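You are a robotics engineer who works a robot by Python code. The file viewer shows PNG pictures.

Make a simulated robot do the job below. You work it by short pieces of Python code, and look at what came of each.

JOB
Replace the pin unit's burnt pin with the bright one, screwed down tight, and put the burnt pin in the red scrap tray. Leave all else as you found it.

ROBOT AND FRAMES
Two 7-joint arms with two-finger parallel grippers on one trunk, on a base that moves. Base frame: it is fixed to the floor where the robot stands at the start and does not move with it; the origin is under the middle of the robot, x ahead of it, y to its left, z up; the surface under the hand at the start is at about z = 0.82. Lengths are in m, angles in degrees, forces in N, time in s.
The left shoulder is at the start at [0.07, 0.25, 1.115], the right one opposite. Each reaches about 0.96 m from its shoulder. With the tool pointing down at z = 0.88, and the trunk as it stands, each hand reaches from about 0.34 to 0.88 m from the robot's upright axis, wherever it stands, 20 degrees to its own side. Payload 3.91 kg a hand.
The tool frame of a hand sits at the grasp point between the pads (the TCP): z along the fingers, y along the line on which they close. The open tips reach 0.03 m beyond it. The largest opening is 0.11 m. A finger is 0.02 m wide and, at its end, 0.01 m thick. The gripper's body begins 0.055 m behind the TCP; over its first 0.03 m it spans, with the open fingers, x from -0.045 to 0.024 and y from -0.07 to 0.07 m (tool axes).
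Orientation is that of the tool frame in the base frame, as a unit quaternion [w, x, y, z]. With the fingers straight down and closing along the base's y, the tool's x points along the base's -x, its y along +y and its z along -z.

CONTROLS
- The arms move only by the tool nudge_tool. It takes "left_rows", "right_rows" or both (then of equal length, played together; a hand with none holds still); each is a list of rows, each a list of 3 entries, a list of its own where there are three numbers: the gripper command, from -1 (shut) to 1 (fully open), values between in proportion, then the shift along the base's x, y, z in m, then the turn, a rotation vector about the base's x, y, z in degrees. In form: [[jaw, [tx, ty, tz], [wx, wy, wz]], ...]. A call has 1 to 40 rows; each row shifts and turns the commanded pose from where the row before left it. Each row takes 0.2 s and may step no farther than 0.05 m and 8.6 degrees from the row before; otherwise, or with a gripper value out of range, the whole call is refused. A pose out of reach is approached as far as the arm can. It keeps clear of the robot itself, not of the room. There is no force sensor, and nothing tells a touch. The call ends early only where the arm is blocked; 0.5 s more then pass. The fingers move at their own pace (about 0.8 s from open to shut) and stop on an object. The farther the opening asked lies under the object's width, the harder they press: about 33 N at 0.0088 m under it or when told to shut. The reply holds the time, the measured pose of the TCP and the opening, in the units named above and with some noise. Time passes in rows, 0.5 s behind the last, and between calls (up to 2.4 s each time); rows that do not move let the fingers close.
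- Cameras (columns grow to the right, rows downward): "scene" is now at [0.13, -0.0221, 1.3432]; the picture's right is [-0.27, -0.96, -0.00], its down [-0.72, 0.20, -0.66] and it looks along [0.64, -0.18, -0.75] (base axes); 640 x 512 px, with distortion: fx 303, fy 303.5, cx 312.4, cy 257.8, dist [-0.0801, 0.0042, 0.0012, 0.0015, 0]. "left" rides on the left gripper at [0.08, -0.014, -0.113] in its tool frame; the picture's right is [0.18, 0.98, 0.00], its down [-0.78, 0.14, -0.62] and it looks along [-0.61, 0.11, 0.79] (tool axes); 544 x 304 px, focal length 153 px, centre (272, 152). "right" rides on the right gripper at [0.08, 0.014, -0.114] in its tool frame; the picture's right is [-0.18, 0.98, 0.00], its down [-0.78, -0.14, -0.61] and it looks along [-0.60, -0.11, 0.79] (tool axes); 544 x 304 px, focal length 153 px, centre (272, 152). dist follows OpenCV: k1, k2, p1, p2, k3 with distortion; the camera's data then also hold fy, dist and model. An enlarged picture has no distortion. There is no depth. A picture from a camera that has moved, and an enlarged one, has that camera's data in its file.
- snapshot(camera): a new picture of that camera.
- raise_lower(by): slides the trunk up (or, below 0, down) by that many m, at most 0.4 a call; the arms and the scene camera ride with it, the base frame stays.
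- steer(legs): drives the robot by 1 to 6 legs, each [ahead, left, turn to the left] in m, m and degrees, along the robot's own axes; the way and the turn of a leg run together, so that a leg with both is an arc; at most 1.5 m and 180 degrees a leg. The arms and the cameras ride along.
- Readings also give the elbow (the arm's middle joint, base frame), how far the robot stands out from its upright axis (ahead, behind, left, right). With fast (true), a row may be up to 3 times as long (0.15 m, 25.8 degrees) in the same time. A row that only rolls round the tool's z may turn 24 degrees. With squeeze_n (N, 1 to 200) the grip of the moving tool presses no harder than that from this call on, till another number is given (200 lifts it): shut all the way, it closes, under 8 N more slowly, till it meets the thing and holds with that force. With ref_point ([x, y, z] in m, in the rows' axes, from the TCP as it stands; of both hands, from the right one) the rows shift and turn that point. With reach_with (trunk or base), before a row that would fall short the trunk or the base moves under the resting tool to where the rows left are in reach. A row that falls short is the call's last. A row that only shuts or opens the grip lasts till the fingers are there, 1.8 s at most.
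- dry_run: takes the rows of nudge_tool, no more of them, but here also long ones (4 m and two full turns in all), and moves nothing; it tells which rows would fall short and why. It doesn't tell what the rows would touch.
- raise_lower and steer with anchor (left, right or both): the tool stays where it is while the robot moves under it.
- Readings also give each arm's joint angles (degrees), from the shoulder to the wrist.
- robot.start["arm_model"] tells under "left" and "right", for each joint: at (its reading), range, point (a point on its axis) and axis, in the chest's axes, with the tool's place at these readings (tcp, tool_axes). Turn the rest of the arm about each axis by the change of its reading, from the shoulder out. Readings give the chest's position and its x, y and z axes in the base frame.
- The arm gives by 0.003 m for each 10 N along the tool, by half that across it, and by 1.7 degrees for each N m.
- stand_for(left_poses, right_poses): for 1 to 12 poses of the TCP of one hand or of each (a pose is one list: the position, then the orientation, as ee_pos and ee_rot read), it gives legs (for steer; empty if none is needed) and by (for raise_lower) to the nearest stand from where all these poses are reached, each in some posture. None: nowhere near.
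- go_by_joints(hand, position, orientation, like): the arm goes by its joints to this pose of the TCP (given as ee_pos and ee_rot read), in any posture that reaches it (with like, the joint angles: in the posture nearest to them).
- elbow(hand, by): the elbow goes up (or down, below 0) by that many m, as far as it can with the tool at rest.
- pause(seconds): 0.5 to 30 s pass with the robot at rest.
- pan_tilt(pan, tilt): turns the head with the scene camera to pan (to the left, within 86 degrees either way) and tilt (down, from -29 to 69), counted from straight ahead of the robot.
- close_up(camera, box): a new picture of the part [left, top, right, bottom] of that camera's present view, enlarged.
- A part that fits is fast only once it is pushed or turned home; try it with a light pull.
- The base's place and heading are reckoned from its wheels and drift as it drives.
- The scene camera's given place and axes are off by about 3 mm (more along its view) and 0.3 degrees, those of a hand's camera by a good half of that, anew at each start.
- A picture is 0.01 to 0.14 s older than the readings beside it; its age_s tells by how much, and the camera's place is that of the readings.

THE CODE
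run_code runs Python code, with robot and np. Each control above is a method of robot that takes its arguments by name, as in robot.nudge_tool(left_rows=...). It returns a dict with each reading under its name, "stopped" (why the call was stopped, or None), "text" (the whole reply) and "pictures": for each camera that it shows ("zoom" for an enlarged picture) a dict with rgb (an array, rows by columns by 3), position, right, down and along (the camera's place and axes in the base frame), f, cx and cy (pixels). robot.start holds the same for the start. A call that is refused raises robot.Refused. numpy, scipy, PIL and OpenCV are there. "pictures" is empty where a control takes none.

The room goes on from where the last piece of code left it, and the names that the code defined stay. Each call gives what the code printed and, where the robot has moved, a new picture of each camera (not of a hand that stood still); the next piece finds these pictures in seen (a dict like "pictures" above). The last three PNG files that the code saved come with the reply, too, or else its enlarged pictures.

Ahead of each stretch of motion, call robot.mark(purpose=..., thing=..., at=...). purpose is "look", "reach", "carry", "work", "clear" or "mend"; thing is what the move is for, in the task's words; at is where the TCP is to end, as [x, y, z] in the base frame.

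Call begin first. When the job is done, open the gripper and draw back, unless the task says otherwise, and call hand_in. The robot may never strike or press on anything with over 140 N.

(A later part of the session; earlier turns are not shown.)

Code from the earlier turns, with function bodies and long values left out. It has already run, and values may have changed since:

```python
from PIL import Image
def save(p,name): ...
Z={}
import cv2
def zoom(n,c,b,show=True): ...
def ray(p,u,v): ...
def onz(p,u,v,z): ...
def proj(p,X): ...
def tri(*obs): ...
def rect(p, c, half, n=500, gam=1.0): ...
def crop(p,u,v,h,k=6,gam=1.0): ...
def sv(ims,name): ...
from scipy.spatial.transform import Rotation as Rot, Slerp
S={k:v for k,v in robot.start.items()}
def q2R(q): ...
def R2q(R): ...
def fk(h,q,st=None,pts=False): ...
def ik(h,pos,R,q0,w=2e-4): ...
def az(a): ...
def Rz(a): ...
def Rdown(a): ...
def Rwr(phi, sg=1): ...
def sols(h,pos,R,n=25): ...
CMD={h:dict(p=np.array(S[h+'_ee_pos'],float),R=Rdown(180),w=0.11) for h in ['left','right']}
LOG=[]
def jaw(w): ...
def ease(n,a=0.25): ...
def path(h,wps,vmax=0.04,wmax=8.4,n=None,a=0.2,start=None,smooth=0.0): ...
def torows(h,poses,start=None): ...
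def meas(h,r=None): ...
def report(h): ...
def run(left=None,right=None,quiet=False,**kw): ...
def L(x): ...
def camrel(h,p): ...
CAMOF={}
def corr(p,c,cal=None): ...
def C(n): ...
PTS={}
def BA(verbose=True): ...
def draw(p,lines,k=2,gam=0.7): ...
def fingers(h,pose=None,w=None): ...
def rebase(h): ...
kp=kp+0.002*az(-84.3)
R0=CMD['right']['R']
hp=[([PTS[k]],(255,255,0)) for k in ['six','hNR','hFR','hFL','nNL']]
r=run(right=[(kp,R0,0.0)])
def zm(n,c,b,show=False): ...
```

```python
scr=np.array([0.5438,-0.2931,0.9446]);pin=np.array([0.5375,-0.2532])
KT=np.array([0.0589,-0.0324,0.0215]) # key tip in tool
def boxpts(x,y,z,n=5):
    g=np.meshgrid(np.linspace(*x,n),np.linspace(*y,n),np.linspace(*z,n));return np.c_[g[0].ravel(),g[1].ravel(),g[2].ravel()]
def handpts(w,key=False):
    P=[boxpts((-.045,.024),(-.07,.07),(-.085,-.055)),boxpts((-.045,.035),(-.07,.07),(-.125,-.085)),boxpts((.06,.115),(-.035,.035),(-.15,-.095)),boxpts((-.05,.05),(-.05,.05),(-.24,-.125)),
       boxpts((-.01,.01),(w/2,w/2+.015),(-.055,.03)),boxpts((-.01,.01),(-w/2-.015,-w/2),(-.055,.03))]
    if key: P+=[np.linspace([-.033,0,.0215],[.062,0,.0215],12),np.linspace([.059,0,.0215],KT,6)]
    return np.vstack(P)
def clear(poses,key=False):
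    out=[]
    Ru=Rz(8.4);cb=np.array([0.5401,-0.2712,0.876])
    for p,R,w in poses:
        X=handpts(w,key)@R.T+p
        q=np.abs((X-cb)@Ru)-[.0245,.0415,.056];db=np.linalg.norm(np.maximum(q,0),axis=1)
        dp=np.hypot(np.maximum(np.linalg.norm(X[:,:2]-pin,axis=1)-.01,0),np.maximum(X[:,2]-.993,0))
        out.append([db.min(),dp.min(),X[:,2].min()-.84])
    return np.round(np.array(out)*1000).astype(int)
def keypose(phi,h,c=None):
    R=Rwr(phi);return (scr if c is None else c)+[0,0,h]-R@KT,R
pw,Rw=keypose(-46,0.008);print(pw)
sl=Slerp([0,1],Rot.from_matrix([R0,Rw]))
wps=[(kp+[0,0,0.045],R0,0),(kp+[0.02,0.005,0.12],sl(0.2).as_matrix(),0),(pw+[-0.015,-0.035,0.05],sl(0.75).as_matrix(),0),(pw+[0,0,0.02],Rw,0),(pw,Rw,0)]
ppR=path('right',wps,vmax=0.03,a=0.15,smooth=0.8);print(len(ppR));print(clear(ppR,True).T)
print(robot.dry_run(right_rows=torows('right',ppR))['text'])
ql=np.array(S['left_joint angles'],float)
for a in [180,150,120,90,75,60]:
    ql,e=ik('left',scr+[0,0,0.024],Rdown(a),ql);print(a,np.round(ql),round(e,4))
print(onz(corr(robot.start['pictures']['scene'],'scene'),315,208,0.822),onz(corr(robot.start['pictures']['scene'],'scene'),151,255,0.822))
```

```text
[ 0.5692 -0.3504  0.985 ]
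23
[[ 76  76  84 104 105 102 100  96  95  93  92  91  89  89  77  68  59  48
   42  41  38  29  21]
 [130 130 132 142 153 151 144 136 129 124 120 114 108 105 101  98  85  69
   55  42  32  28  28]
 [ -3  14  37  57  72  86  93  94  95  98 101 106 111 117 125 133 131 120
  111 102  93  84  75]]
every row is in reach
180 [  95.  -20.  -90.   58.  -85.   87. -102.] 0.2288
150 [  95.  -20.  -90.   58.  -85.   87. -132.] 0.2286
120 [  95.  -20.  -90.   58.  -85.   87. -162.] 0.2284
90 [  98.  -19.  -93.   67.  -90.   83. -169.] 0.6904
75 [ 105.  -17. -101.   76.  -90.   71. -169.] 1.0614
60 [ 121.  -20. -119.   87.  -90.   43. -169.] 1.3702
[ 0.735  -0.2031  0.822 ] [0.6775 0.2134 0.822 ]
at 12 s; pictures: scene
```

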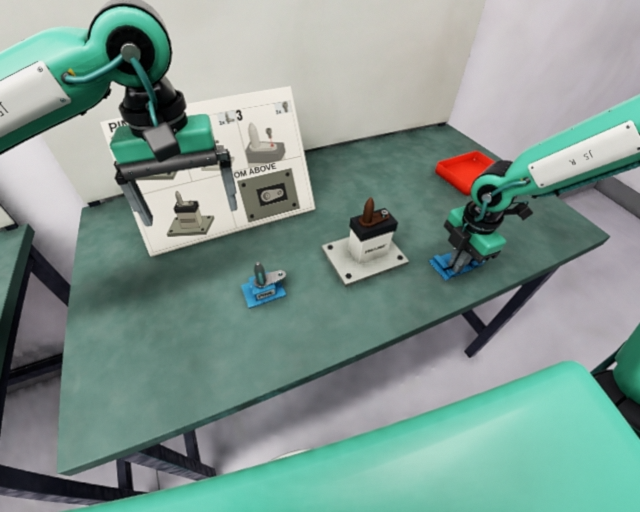

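```python
ps=scr+[0,0,0.024]
for a in [180,120]:
    pl=[(ps+[0,0,0.1],Rdown(a),0.02),(ps,Rdown(a),0.02)]
    print(robot.dry_run(left_rows=torows('left',pl))['text'])
pl=[(ps+[0,0,0.1],Rdown(150),0.02),(ps,Rdown(120),0.02)]+[(ps,Rdown(120+30*i),0.02) for i in range(1,12)]
print(robot.dry_run(left_rows=torows('left',pl))['text'])
sols('left',ps,Rdown(180),20)
print(robot.stand_for(left_poses=[L(ps)+R2q(Rdown(180)),L(ps+[0,0,.06])+R2q(Rdown(180))])['text'])
```

```text
left hand would fall short: row 1, 2 (row 1: joint 2 at its end (1 is at the shoulder); short by 0.019 m and 0.0 degrees; no clear posture reaches the last pose from here; it does with the base 0.1 m ahead and 0.0 to the left; it does with the tool turned by [-15.0, 0.0, 0.0] degrees about the base axes; with reach_with the robot looks for a place from which the rows are in reach)
left hand would fall short: row 1, 2 (row 1: joint 2 at its end (1 is at the shoulder); short by 0.019 m and 3.0 degrees; no clear posture reaches the last pose from here; it does with the base 0.1 m ahead and 0.0 to the left; it does with the tool turned by [-4.0, -14.0, 0.0] degrees about the base axes; with reach_with the robot looks for a place from which the rows are in reach)
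left hand would fall short: row 1, 2, 3, 4, 5, 6, 7, 8, 9, 10, 11, 12, 13 (row 1: joint 2 at its end (1 is at the shoulder); short by 0.019 m and 2.0 degrees; no clear posture reaches the last pose from here; it does with the base 0.1 m ahead and 0.0 to the left; it does with the tool turned by [0.0, -15.0, 0.0] degrees about the base axes; with reach_with the robot looks for a place from which the rows are in reach)
legs: [[0.075, -0.075, 0.0]]
by: 0.0
at 12 s; pictures: scene
```

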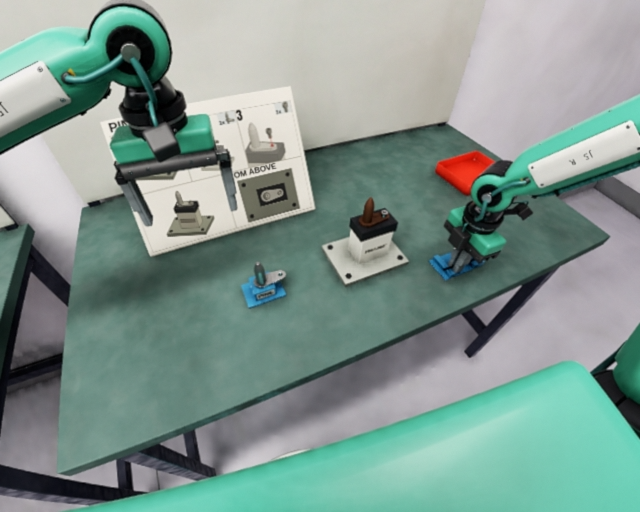

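```python
sc0=corr(robot.start['pictures']['scene'],'scene')
print('table corners',onz(sc0,58,472,0.82),onz(sc0,609,237,0.82),onz(sc0,445,124,0.82))
print('tray',[onz(C('tray'),u,v,0.845) for u,v in [(328,128),(563,258),(275,368)]],onz(C('tray'),252,430,0.82))
for d in [np.array([0,0.14,0])]:
    ql=np.array(S['left_joint angles'],float)
    for a in [180,150,120,100]:
        ql,e=ik('left',ps+d,Rdown(a),ql);print('L',a,np.round(ql),round(e,4))
    q=np.array([-40,110,20,115,45,25,120.])
    for f in [-60,-46,-30,-15,0,14]:
        p,R=keypose(f,-0.004);q,e=ik('right',p+d,R,q,2e-3);print('R',f,np.round(q),round(e,4),fk('right',q,pts=True)[2][3])
    q=np.array(S['right_joint angles'],float)
    for p in [kp,[0.5375,-0.2532,0.98],[0.506,-0.027,0.9],[0.506,-0.027,0.98],[0.67,-0.66,0.9]]:
        q,e=ik('right',np.array(p)+d,Rdown(-84),q,1e-3);print('R',p,np.round(q),round(e,4))
```

```text
table corners [0.2591 0.3379 0.82  ] [ 0.4304 -0.9323  0.82  ] [ 1.1032 -0.8392  0.82  ]
tray [array([ 0.8553, -0.7949,  0.845 ]), array([ 0.7258, -0.826 ,  0.845 ]), array([ 0.687 , -0.6463,  0.845 ])] [ 0.6781 -0.6402  0.82  ]
L 180 [ 95.  -3. -89.  78. -86.  91. -99.] 0.0001
L 150 [  94.   -3.  -89.   78.  -86.   92. -129.] 0.0
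L 120 [  94.   -3.  -88.   78.  -87.   92. -159.] 0.0
L 100 [  93.   -2.  -88.   83.  -90.   92. -169.] 0.2747
R -60 [-56. 132.  18. 131. 129.  61.  58.] 0.0297 [ 0.3072 -0.543   1.2507]
R -46 [-55. 133.  16. 124. 110.  53.  75.] 0.008 [ 0.3071 -0.5379  1.2614]
R -30 [-54. 140.  12. 113.  88.  58.  98.] 0.0086 [ 0.3336 -0.5025  1.2803]
R -15 [-58. 144.  14. 103.  71.  64. 114.] 0.0063 [ 0.3568 -0.4811  1.2728]
R 0 [-63. 144.  22.  93.  53.  69. 127.] 0.0556 [ 0.3705 -0.479   1.2484]
R 14 [-63. 144.  26.  90.  41.  72. 136.] 0.3359 [ 0.3709 -0.4778  1.2493]
R [ 0.4486 -0.443   0.8582] [-43. 144.  14. 126. -75.  37. 140.] 0.0029
R [0.5375, -0.2532, 0.98] [-63. 144.  65. 111. -72.  71. 152.] 0.2481
R [0.506, -0.027, 0.9] [-63. 144.  61. 124. -80.  39. 166.] 1.9952
R [0.506, -0.027, 0.98] [-63. 144.  70. 122. -75.  47. 165.] 1.7988
R [0.67, -0.66, 0.9] [-63. 133.  35.  69. -58.  66.  90.] 0.0079
at 12 s; pictures: none, as the robot has not moved
```

```python
for dy in [0.08,0.11,0.14]:
    d=np.array([0,dy,0]);print('---',dy)
    seq=[(kp+[0,0,0.05]+d,R0,0)]+[(w[0]+d,w[1],0) for w in wps[1:]]+[(keypose(f,-0.004)[0]+d,Rwr(f),0) for f in (-46,-30,-15,0,14)]
    print(robot.dry_run(right_rows=torows('right',seq))['text'])
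    for a in [180]:
        seq=[(kp+[0,0,0.15]+d,R0,0),(np.array([0.5,-0.35,1.08])+d,Rdown(0),0),(np.array([0.5375,-0.2532,1.06])+d,Rdown(98),0),(np.array([0.5375,-0.2532,0.98])+d,Rdown(98),0),(np.array([0.5375,-0.2532,1.06])+d,Rdown(98),0),(np.array([0.74,-0.71,0.9])+d,Rdown(98),0),(np.array([0.5375,-0.2532,1.06])+d,Rdown(98),0),(np.array([0.506,-0.027,1.0])+d,Rdown(98),0),(np.array([0.506,-0.027,0.9])+d,Rdown(98),0)]
        print(robot.dry_run(right_rows=torows('right',seq))['text'])
    pl=[(ps+d+[0,0,0.1],Rdown(150),0.02),(ps+d,Rdown(120),0.02)]+[(ps+d,Rdown(120+30*i),0.02) for i in range(1,11)]
    print(robot.dry_run(left_rows=torows('left',pl))['text'])
```

```text
--- 0.08
every row is in reach
right hand would fall short: row 6, 7, 8, 9 (row 6: joint 1, 2 at its end (1 is at the shoulder); short by 0.055 m and 0.0 degrees; the last pose is in reach with the trunk moved by 0.1 m; with reach_with the robot looks for a place from which the rows are in reach)
every row is in reach
--- 0.11
right hand would fall short: row 10 (row 10: joint 1, 2 at its end (1 is at the shoulder); short by 0.004 m and 3.0 degrees; another posture of the arm reaches the last pose; with reach_with the robot looks for a place from which the rows are in reach)
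right hand would fall short: row 6, 8, 9 (row 6: joint 1, 2 at its end (1 is at the shoulder); short by 0.042 m and 0.0 degrees; the last pose is in reach with the trunk moved by 0.1 m; with reach_with the robot looks for a place from which the rows are in reach)
every row is in reach
--- 0.14
right hand would fall short: row 10 (row 10: joint 1, 2 at its end (1 is at the shoulder); short by 0.007 m and 6.0 degrees; another posture of the arm reaches the last pose; with reach_with the robot looks for a place from which the rows are in reach)
right hand would fall short: row 4, 5, 6, 8, 9 (row 4: joint 1, 2 at its end (1 is at the shoulder); short by 0.05 m and 0.0 degrees; the last pose is in reach with the trunk moved by 0.1 m; with reach_with the robot looks for a place from which the rows are in reach)
every row is in reach
at 12 s; pictures: scene
```

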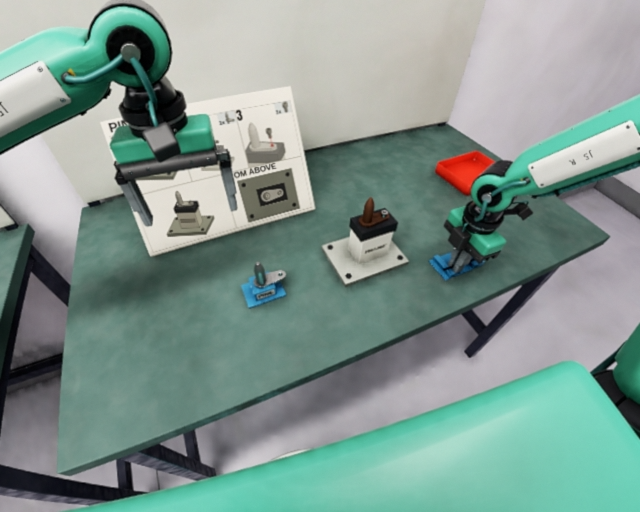

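```python
robot.mark(purpose='carry',thing='hex key',at=L(pw))
r=run(right=path('right',[(kp+[0,0,0.06],R0,0)],vmax=0.025,a=0.3))
r=robot.steer(legs=[[0,-0.10,0]],anchor='right')
S.update({a:b for a,b in r.items() if a!='pictures'});print(r['text'])
report('right');report('left')
zm('g10','right',[200,50,300,106]);zm('g11','right',[215,90,315,146]);zm('g12','right',[185,25,345,160])
sv([draw(C('g10'),[],gam=0.6)],'a.png');sv([draw(C('g12'),hp,gam=0.6)],'c.png')
```

```text
t 13.0 rows 3 chest [0.0037, -0.0004, 1.1142] [-0.0013, -0.0006, -0.0]
right pos [ 0.4499 -0.4417  0.919 ] err mm [1.3  1.29 0.8 ] deg [ 0.23  0.25 -0.35] w 0.0057 q [-22.1, 133.2, -5.0, 119.7, -62.1, 46.2, 110.0]
time_s: 15.5
left_ee_pos: [0.4971, -0.0468, 1.087]
left_ee_rot: [-0.001, -0.001, 1.0, 0.002]
left_grip_width: 0.1102
left_joint angles: [102.9, 26.5, -80.2, 106.3, -74.4, 101.4, -97.5]
left_elbow: [0.4243, 0.3103, 1.1993]
right_ee_pos: [0.4499, -0.4436, 0.919]
right_ee_rot: [0.0, 0.739, -0.673, -0.003]
right_grip_width: 0.0057
right_joint angles: [-29.2, 143.9, 5.5, 125.8, -60.4, 40.0, 124.0]
right_elbow: [0.2478, -0.5853, 1.3864]
trunk travel left (down, up): [-0.55, 0.39]
robot x, y, heading: [0.0014, -0.1029, 0.1]
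stands out: [0.543, 0.29, 0.479, 0.569]
chest position: [0.004, -0.1013, 1.1146]
chest axes: [[1.0, 0.0007, -0.0037], [-0.0007, 1.0, 0.0015], [0.0037, -0.0015, 1.0]]
head pan, tilt: [-15.4, 48.6]
right pos [ 0.4499 -0.4436  0.919 ] err mm [ 1.3  -0.61  0.8 ] deg [ 0.23  0.25 -0.35] w 0.0057 q [-29.2, 143.9, 5.5, 125.8, -60.4, 40.0, 124.0]
left pos [ 0.4971 -0.0468  1.087 ] err mm [  -1.2 -100.5    0.5] deg [0.23 0.11 0.11] w 0.1102 q [102.9, 26.5, -80.2, 106.3, -74.4, 101.4, -97.5]
at 16 s; pictures: scene, right, left, a.png, c.png
```

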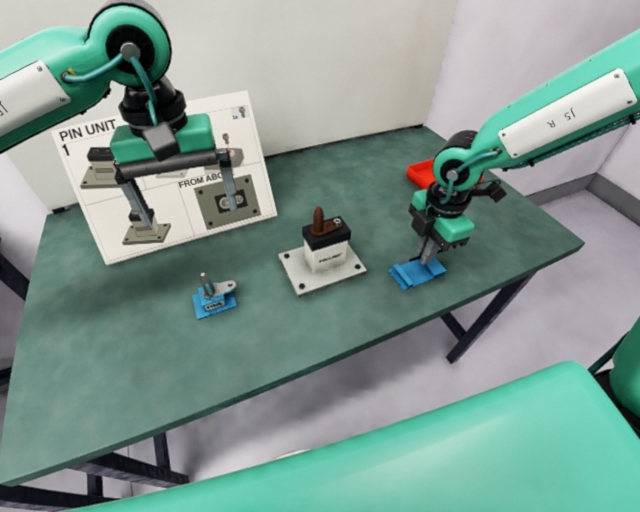

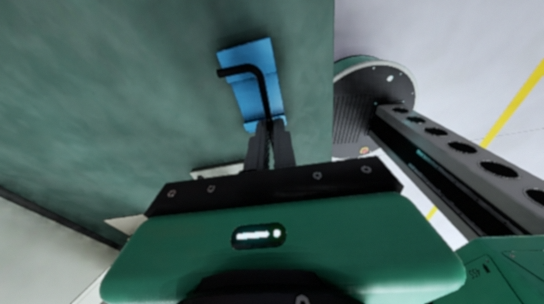

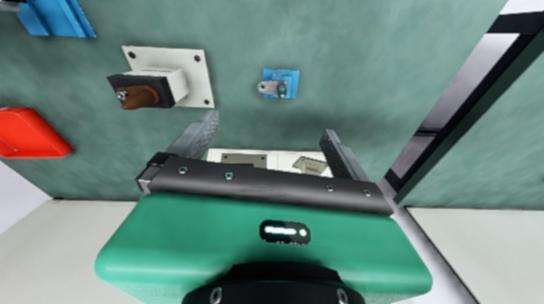

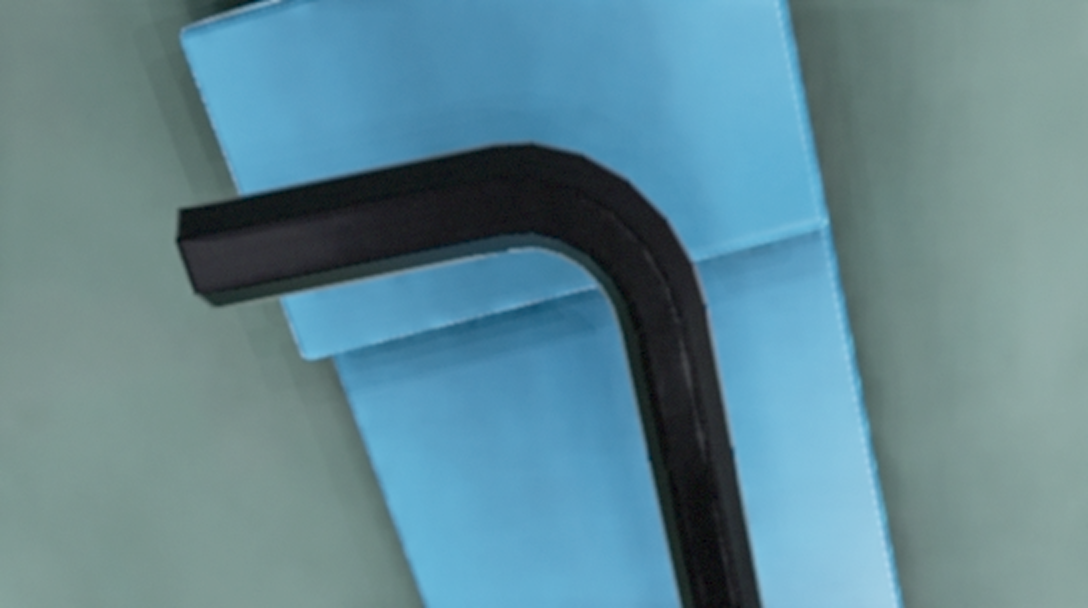

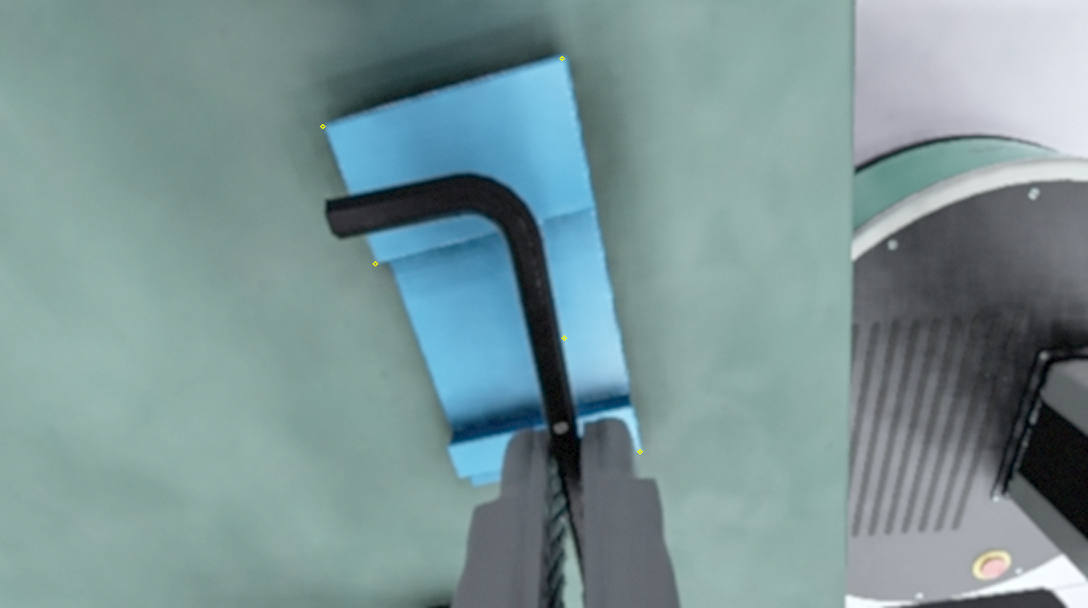

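```python
CMD['left']['p']=CMD['left']['p']+[0,-0.1005,0]
zm('u2','scene',[297,200,357,248]);zm('uL2','left',[100,60,190,115]);zm('u2s','scene',[322,210,352,234])
up=[([PTS[k]],(255,255,0)) for k in ['scr','oldtip','bFL','bBL','bFR','bBR','boFL','boFR']]
sv([draw(C('u2'),up,gam=0.7)],'a.png');sv([draw(C('uL2'),up,gam=0.7)],'b.png')
wps=[(kp+[0.02,0.005,0.12],sl(0.2).as_matrix(),0),(pw+[-0.015,-0.035,0.05],sl(0.75).as_matrix(),0),(pw+[0,0,0.02],Rw,0),(pw,Rw,0)]
ppR=path('right',wps,vmax=0.03,a=0.15,smooth=0.8);print(len(ppR));print(clear(ppR,True).T)
print(robot.dry_run(right_rows=torows('right',ppR+[keypose(f,-0.004)+(0,) for f in (-46,-35,-25,-15,-5,5)]))['text'])
```

```text
22
[[ 91 102 108 104 101  98  95  96  93  92  90  89  87  76  67  58  48  42
   41  38  29  21]
 [133 138 148 154 148 141 133 127 122 119 112 108 104 100  98  83  68  54
   42  32  28  28]
 [ 53  61  73  83  91  93  94  96  99 102 107 112 119 126 134 130 120 110
  102  93  84  75]]
every row is in reach
at 16 s; pictures: scene, a.png, b.png
```

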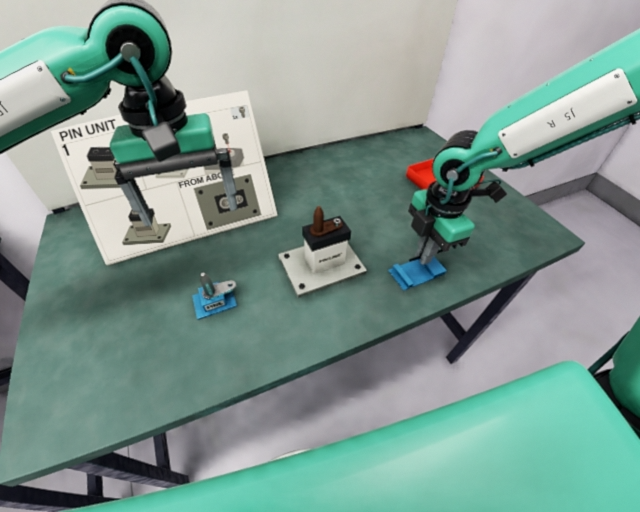

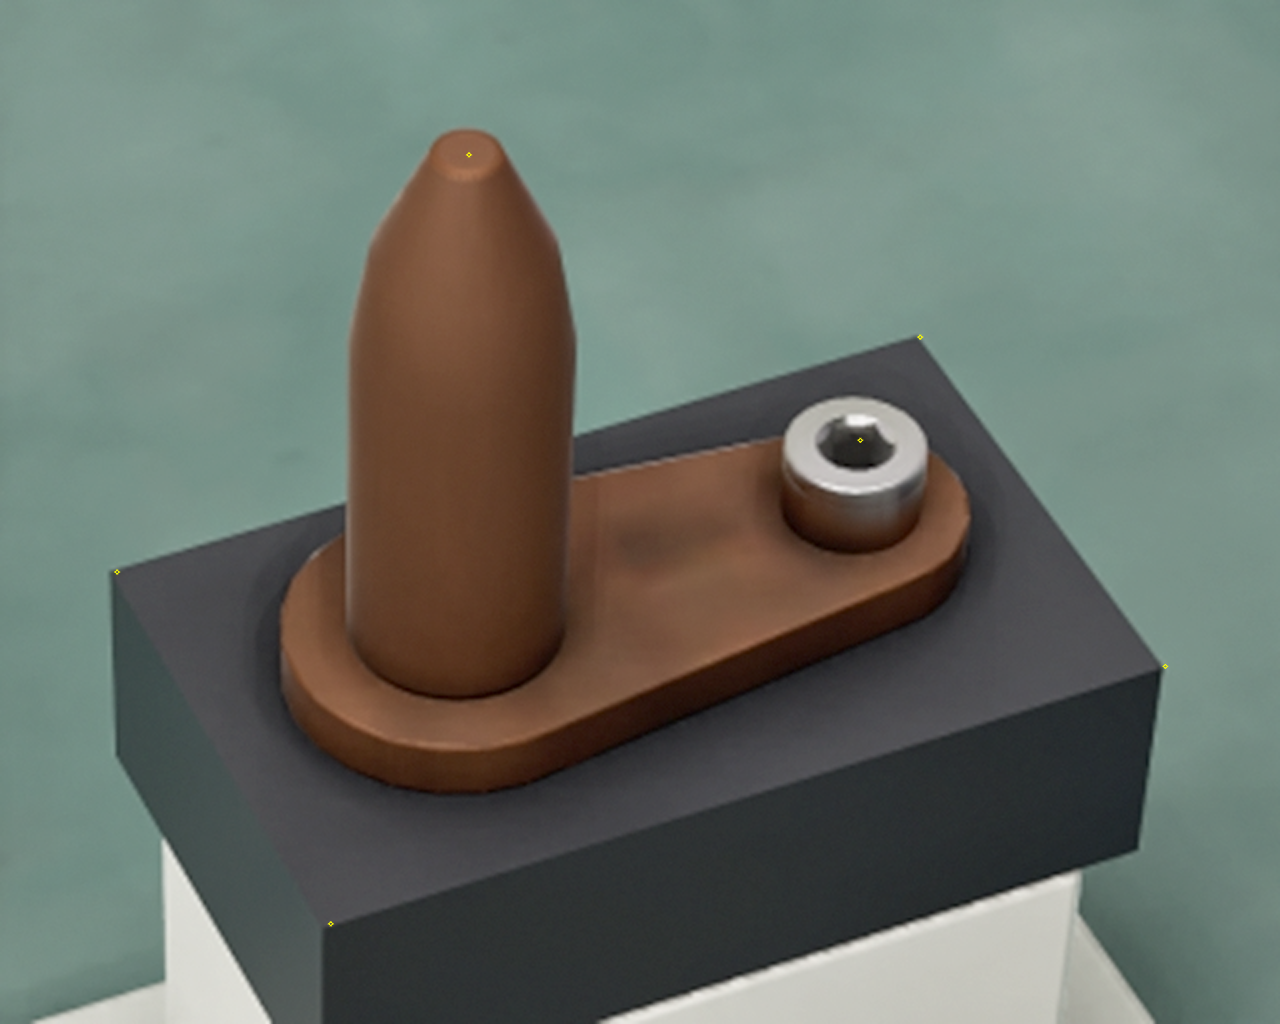

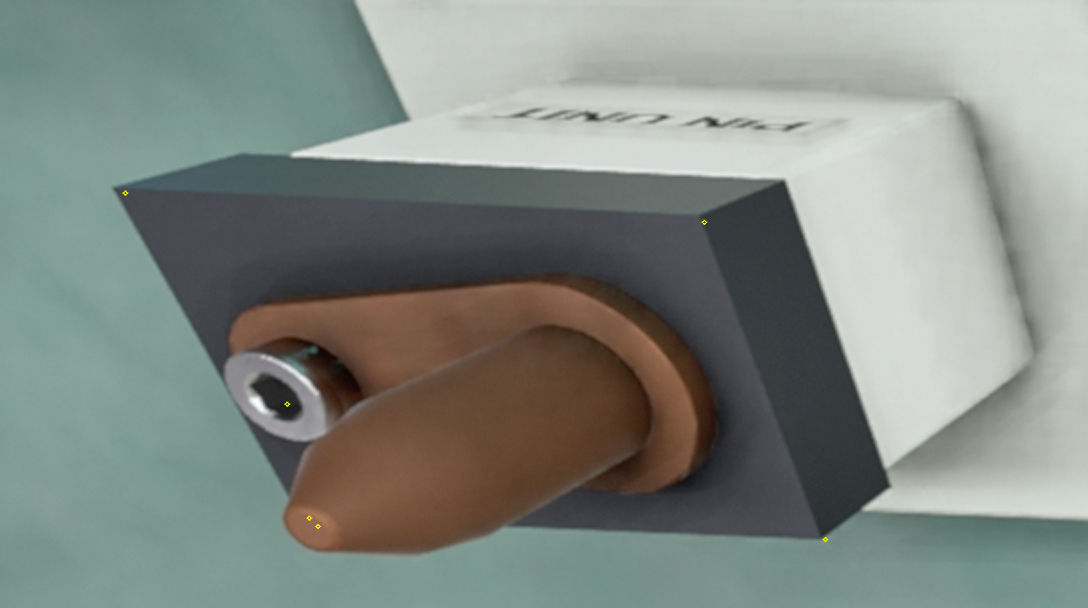

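```python
robot.mark(purpose='carry',thing='hex key',at=L(pw))
r=run(right=ppR)
def boxat(c,X,hw):
    p=corr(robot.snapshot(camera=c)['pictures'][c],c);u,v=proj(p,np.array(X));H,W=p['rgb'].shape[:2];hh=hw*H/W
    u=np.clip(u,hw,W-hw);v=np.clip(v,hh,H-hh)
    return [u-hw,v-hh,u+hw,v+hh]
def look(tag,X,hs=22,hr=45,hl=45,cams=('scene','right','left'),gam=0.7):
    for c in cams:
        n=tag+c[0].upper();zm(n,c,boxat(c,X,dict(scene=hs,right=hr,left=hl)[c]))
        sv([draw(C(n),[],gam=gam)],n+'.png')
look('i1',scr+[0,0,0.01],hr=50)
```

```text
t 20.4 rows 22 chest [0.0029, -0.1012, 1.1168] [0.0014, -0.1027, 0.1]
right pos [ 0.5692 -0.3503  0.9861] err mm [-0.05  0.1   1.1 ] deg [ 0.41  0.35 -0.13] w 0.0057 q [-67.4, 108.9, 41.2, 123.0, 96.2, 27.6, 76.6]
at 20 s; pictures: scene, right, i1S.png, i1R.png, i1L.png
```

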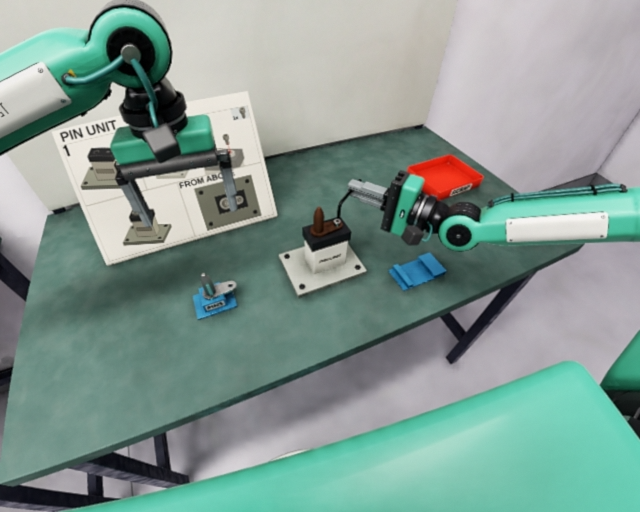

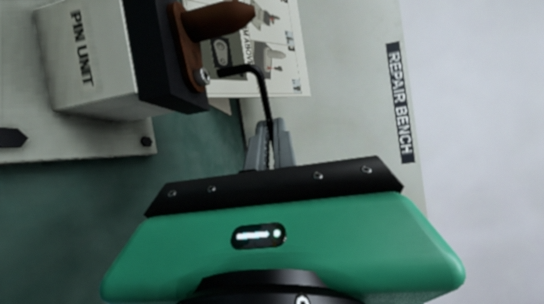

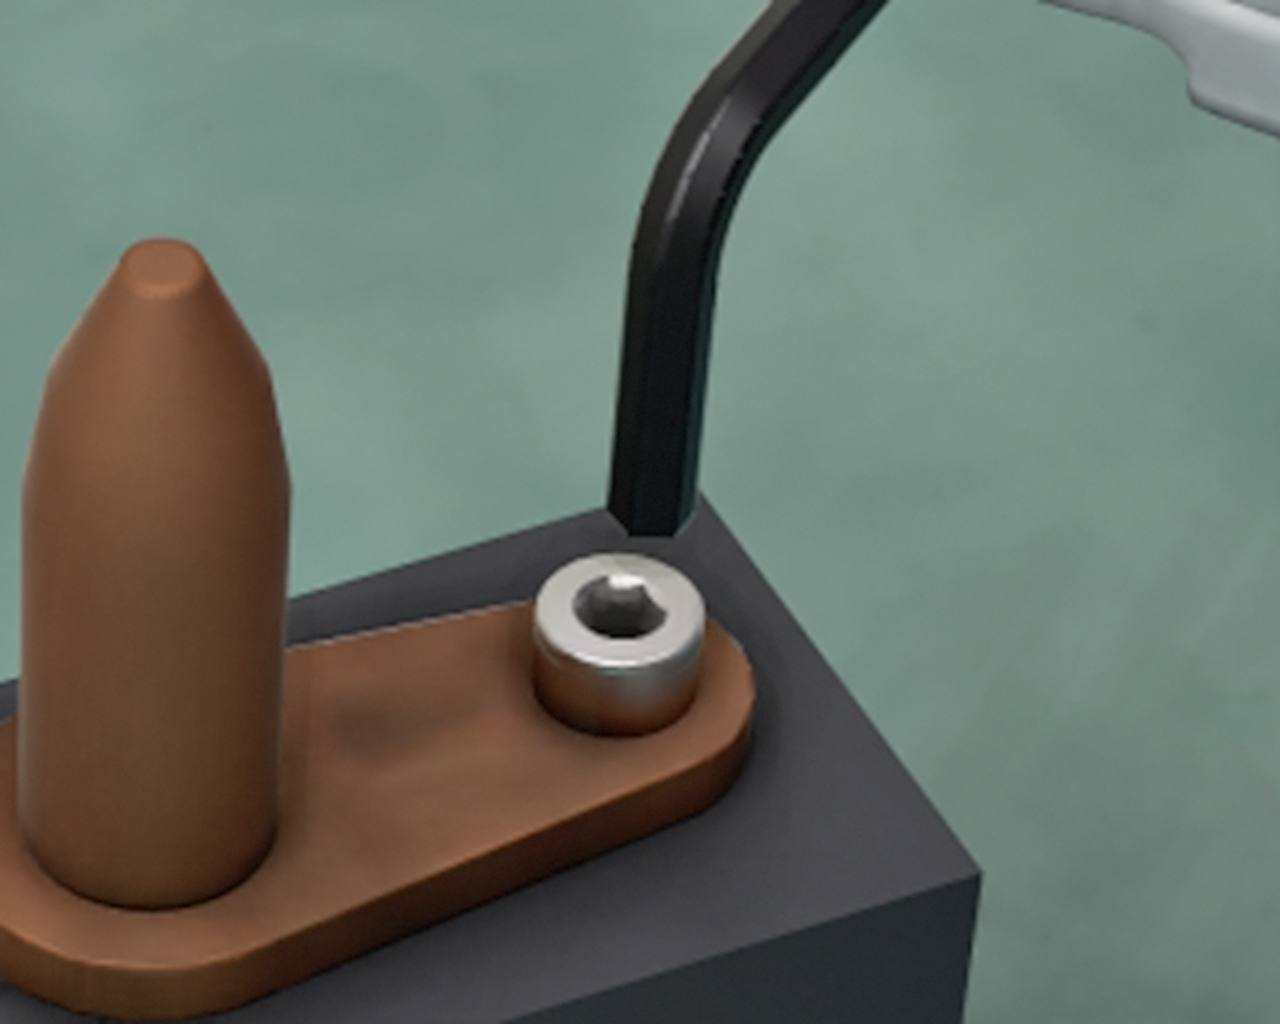

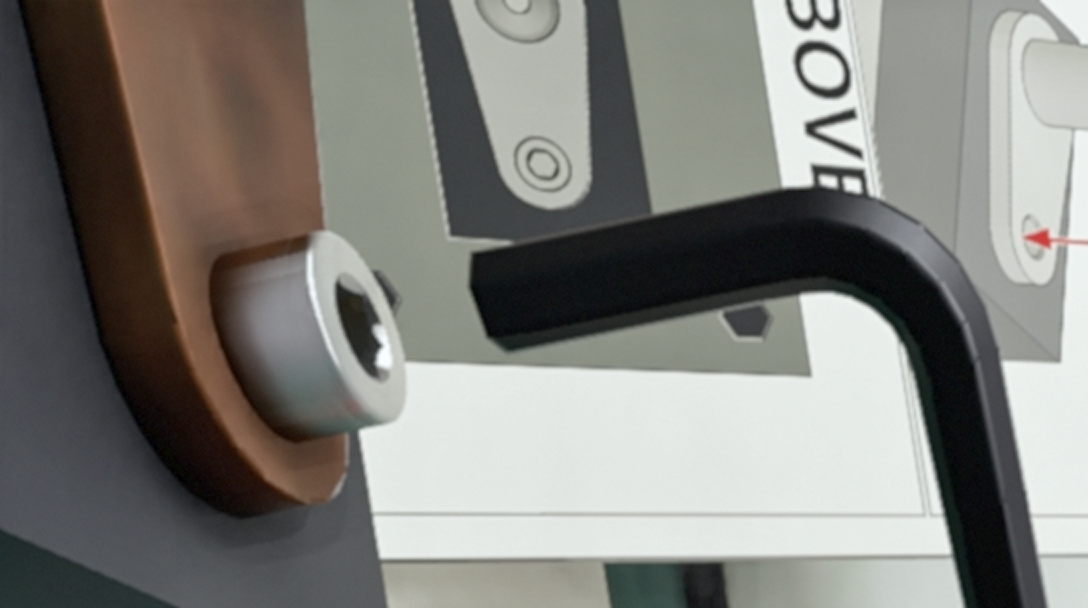

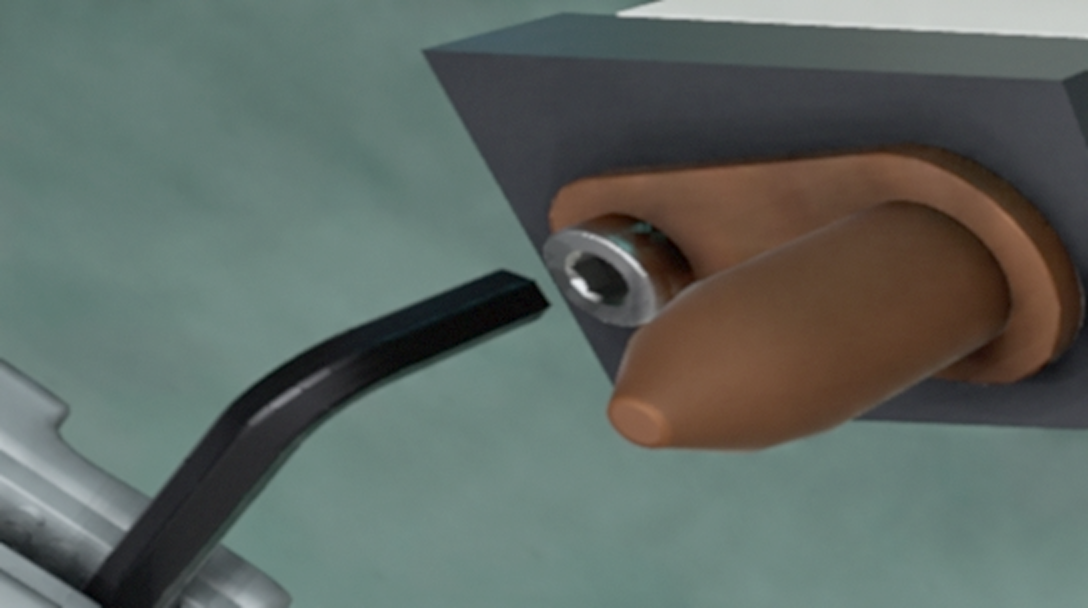

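```python
def h2(x): return (np.array(x,float)+0.5)/2-0.5
def pinned(n,X,uv):
    # shift the camera sideways so that X falls on uv (2x picture coords)
    p=C(n);o,d=ray(p,*h2(uv));e=(X-o)-d*((X-o)@d);p['position']=o+e;return p
so={'i1S':(620,606),'i1R':(363,326),'i1L':(595,277)}
X,e=tri(*[(C(n),*h2(uv)) for n,uv in so.items()]);print('socket',X,e)
PC={n:pinned(n,X,uv) for n,uv in so.items()}
ko={'i1S':(651.5,510),'i1R':(490.5,302),'i1L':(525.5,287)}
K,e=tri(*[(PC[n],*h2(uv)) for n,uv in ko.items()]);print('tip-socket',(K-X)*1000,e)
K2,e=tri(*[(PC[n],*h2(ko[n])) for n in ['i1S','i1R']]);print('tip-socket',(K2-X)*1000,e)
def hexl(c,a,af,col=(255,0,0)): return ([c+af/np.sqrt(3)*az(a+60*i) for i in range(7)],col)
def circ(c,r,col=(0,255,0)): return ([c+r*az(a) for a in range(0,361,10)],col)
def cropdraw(p,X,lines,h=60,k=4,gam=0.6):
    u,v=proj(p,X);im=crop(p,u,v,h,k,gam)
    for pts,col in lines:
        uv=(np.atleast_2d(proj(p,np.array(pts)))-[u-h,v-h])*k
        cv2.polylines(im,[(uv*16).astype('int32')],False,col,1,cv2.LINE_AA,4)
    return im
ls=[hexl(K2,-46,0.006),([K2+0.00346*az(-46),K2+0.00346*az(-46)+[0,0,.02]],(255,0,0)),([K2+0.00346*az(134),K2+0.00346*az(134)+[0,0,.02]],(255,0,0)),([K2+0.003*az(44)+0.00173*az(-46),K2+0.003*az(44)+0.00173*az(-46)+[0,0,.02]],(255,0,0)),([K2+0.00346*az(254),K2+0.00346*az(254)+[0,0,.02]],(255,0,0)),circ(X,0.0065)]
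sv([cropdraw(PC[n],X+[0,0,0.011],ls,130,2) for n in PC],'a.png')
def rectm(p,X,half=0.007,n=480,a=None):
    im=rect(p,X,half,n,0.8)
    if a is not None:
        for i in range(6):
            d=az(a+60*i);f=lambda r:(int(n/2-d[1]*r/half*n/2),int(n/2-d[0]*r/half*n/2))
            cv2.line(im,f(0.0039),f(0.0055),(255,0,0),1)
    return im
sv([rectm(PC[n],X,a=-46) for n in PC],'b.png')
```

```text
socket [ 0.5435 -0.2931  0.9432] [1.34, 2.25, 1.26]
tip-socket [-1.3961 -1.1098 10.3365] [0.37, 0.41, 0.75]
tip-socket [-1.3754 -1.3545 10.6956] [0.05, 0.05]
at 20 s; pictures: a.png, b.png
```

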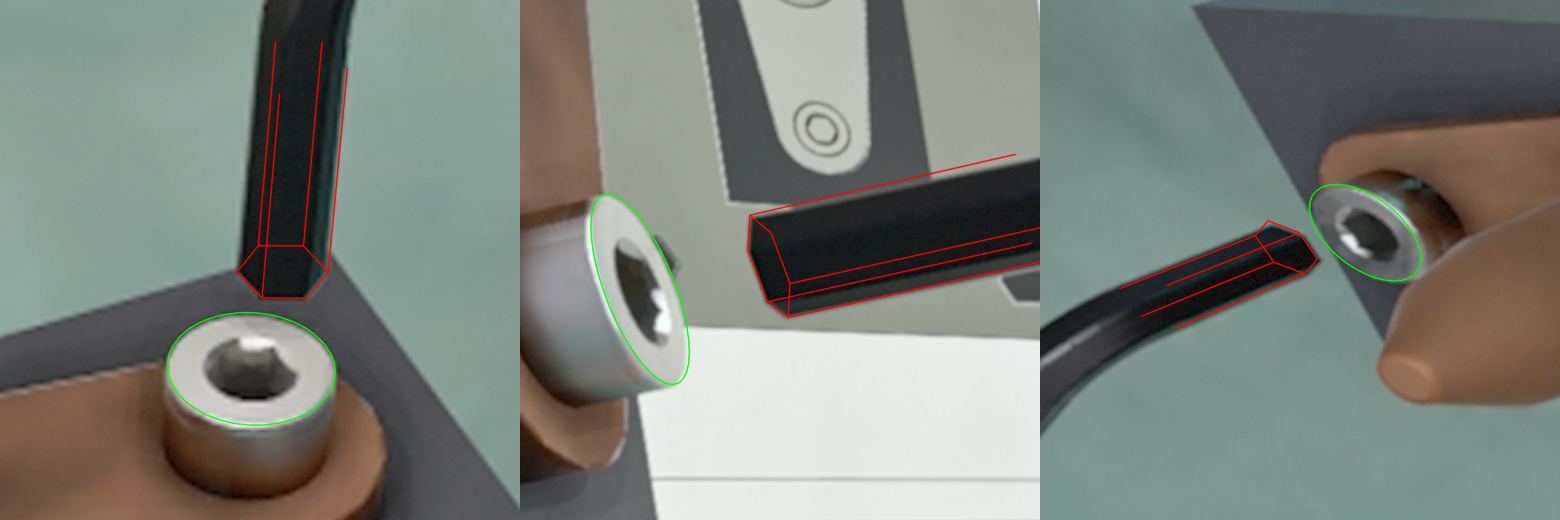

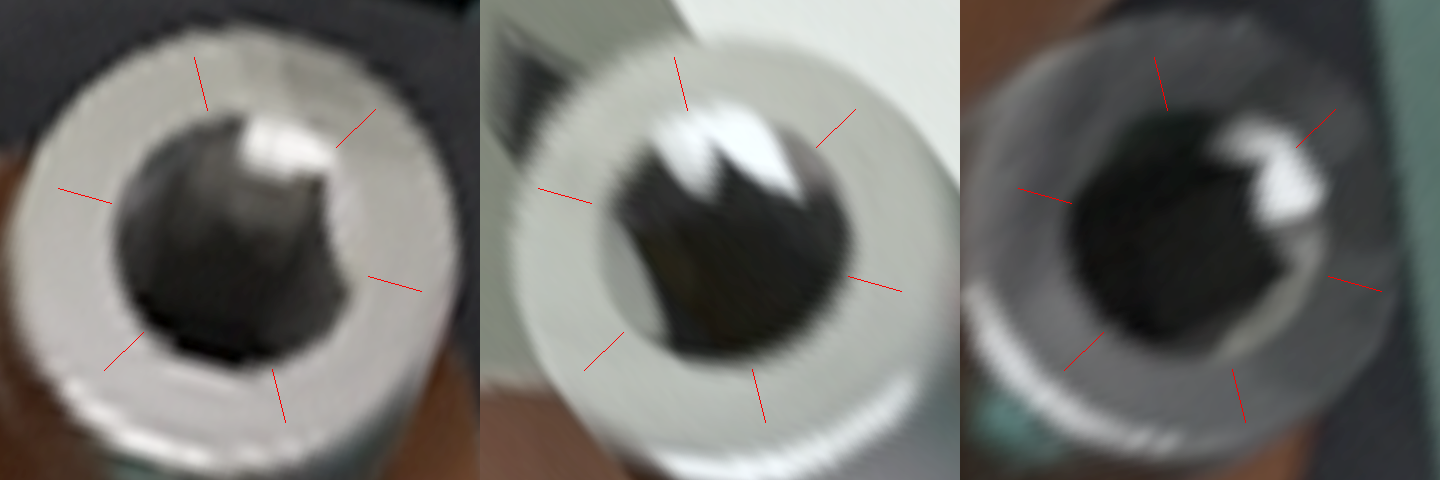

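```python
def avgzoom(n,c,b,k=6):
    ims=[]
    for i in range(k): ims.append(zm(n,c,b)['rgb'].astype(float))
    Z[n]['rgb']=np.mean(ims,0).astype('uint8');print(np.std(ims,0).mean())
avgzoom('hxR','right',boxat('right',X,14));avgzoom('hxS','scene',boxat('scene',X,9));avgzoom('hxL','left',boxat('left',X,14))
def pin_like(n,m):
    p=C(n);p['position']=PC[m]['position'];return p
ims=[];ims2=[]
for n,m in [('hxS','i1S'),('hxR','i1R'),('hxL','i1L')]:
    p=pin_like(n,m);s=p['f']/np.linalg.norm(X-p['position'])*0.006
    ims.append(cv2.resize(cropdraw(p,X,[],s,250/s,0.6),(500,500)))
    ims2.append(cv2.resize(cropdraw(p,X,[hexl(X-[0,0,0.0006],-46,0.0062),circ(X,0.0037)]+[([X-[0,0,0.0006]+0.00358*az(-46+60*i),X-[0,0,0.004]+0.00358*az(-46+60*i)],(255,0,0)) for i in range(6)],s,250/s,0.6),(500,500)))
Image.fromarray(np.vstack([np.hstack(ims),np.hstack(ims2)])).save('a.png')
```

```text
3.9702065295551043
0.6632774216659681
2.6424781669726127
at 20 s; pictures: a.png
```

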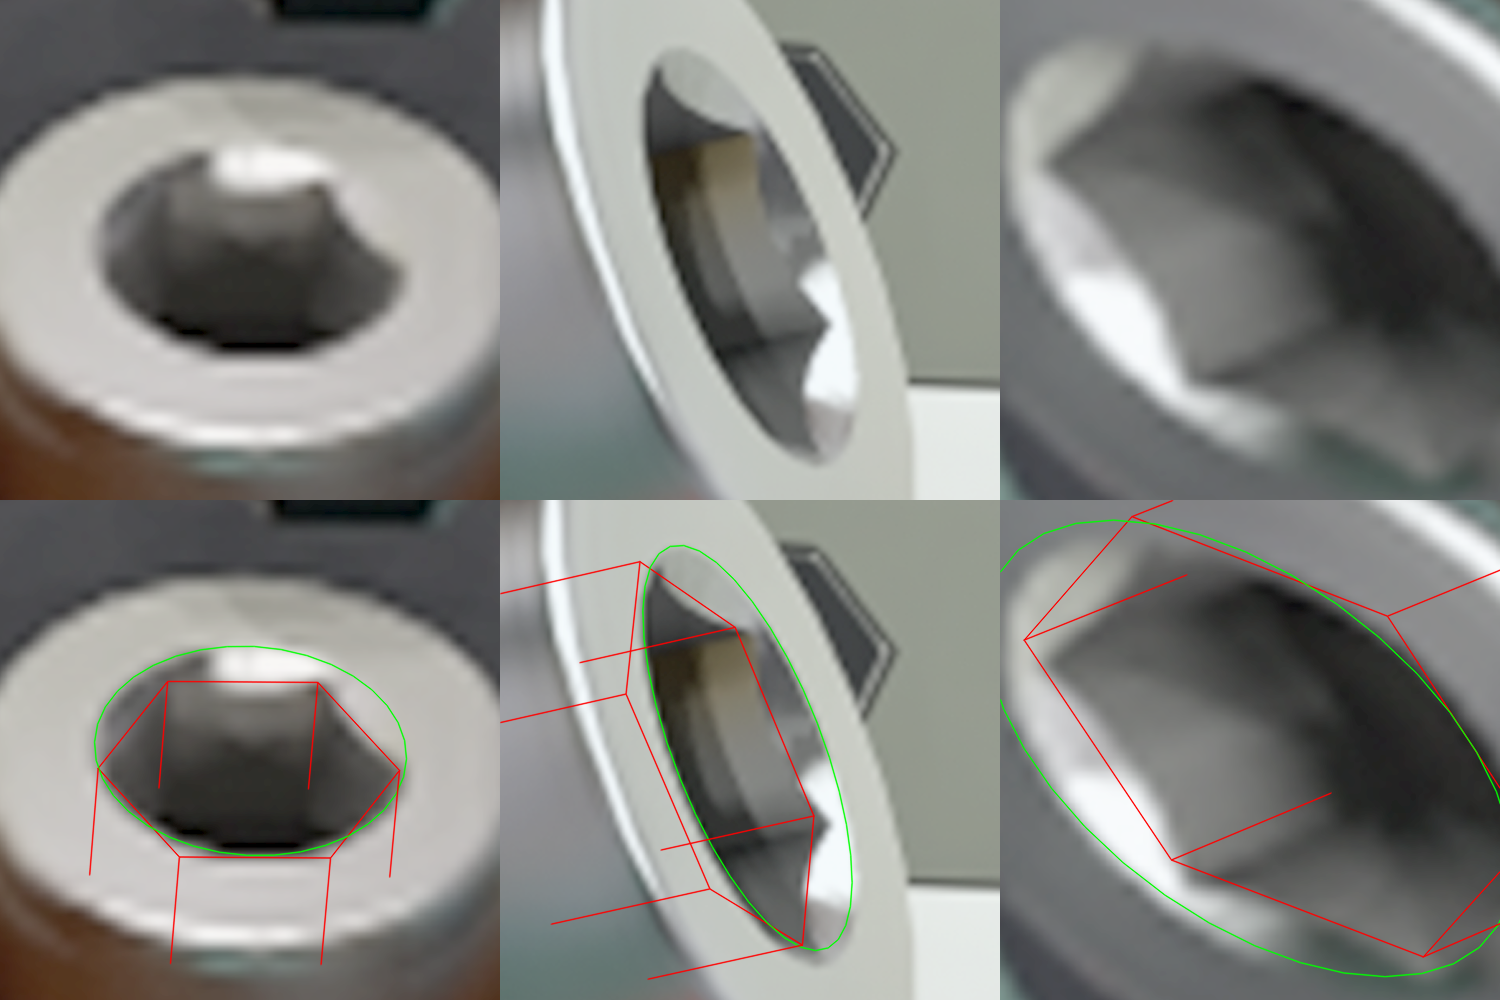

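```python
p1=CMD['right']['p']+[0.00147,0.00125,-0.0092]
robot.mark(purpose='carry',thing='hex key',at=L(p1+[0,0,-0.006]))
r=run(right=path('right',[(p1,Rw,0)],n=3,a=0.4))
look('i2',X+[0,0,0.002],hs=12,hr=24,hl=22)
```

```text
t 21.3 rows 3 chest [0.0033, -0.1006, 1.1154] [0.0014, -0.1026, 0.1]
right pos [ 0.572  -0.3502  0.9771] err mm [ 1.28 -1.05  1.3 ] deg [ 0.4   0.53 -0.1 ] w 0.0057 q [-63.4, 112.1, 34.3, 122.3, 96.6, 32.0, 77.5]
at 21 s; pictures: scene, right, i2S.png, i2R.png, i2L.png
```

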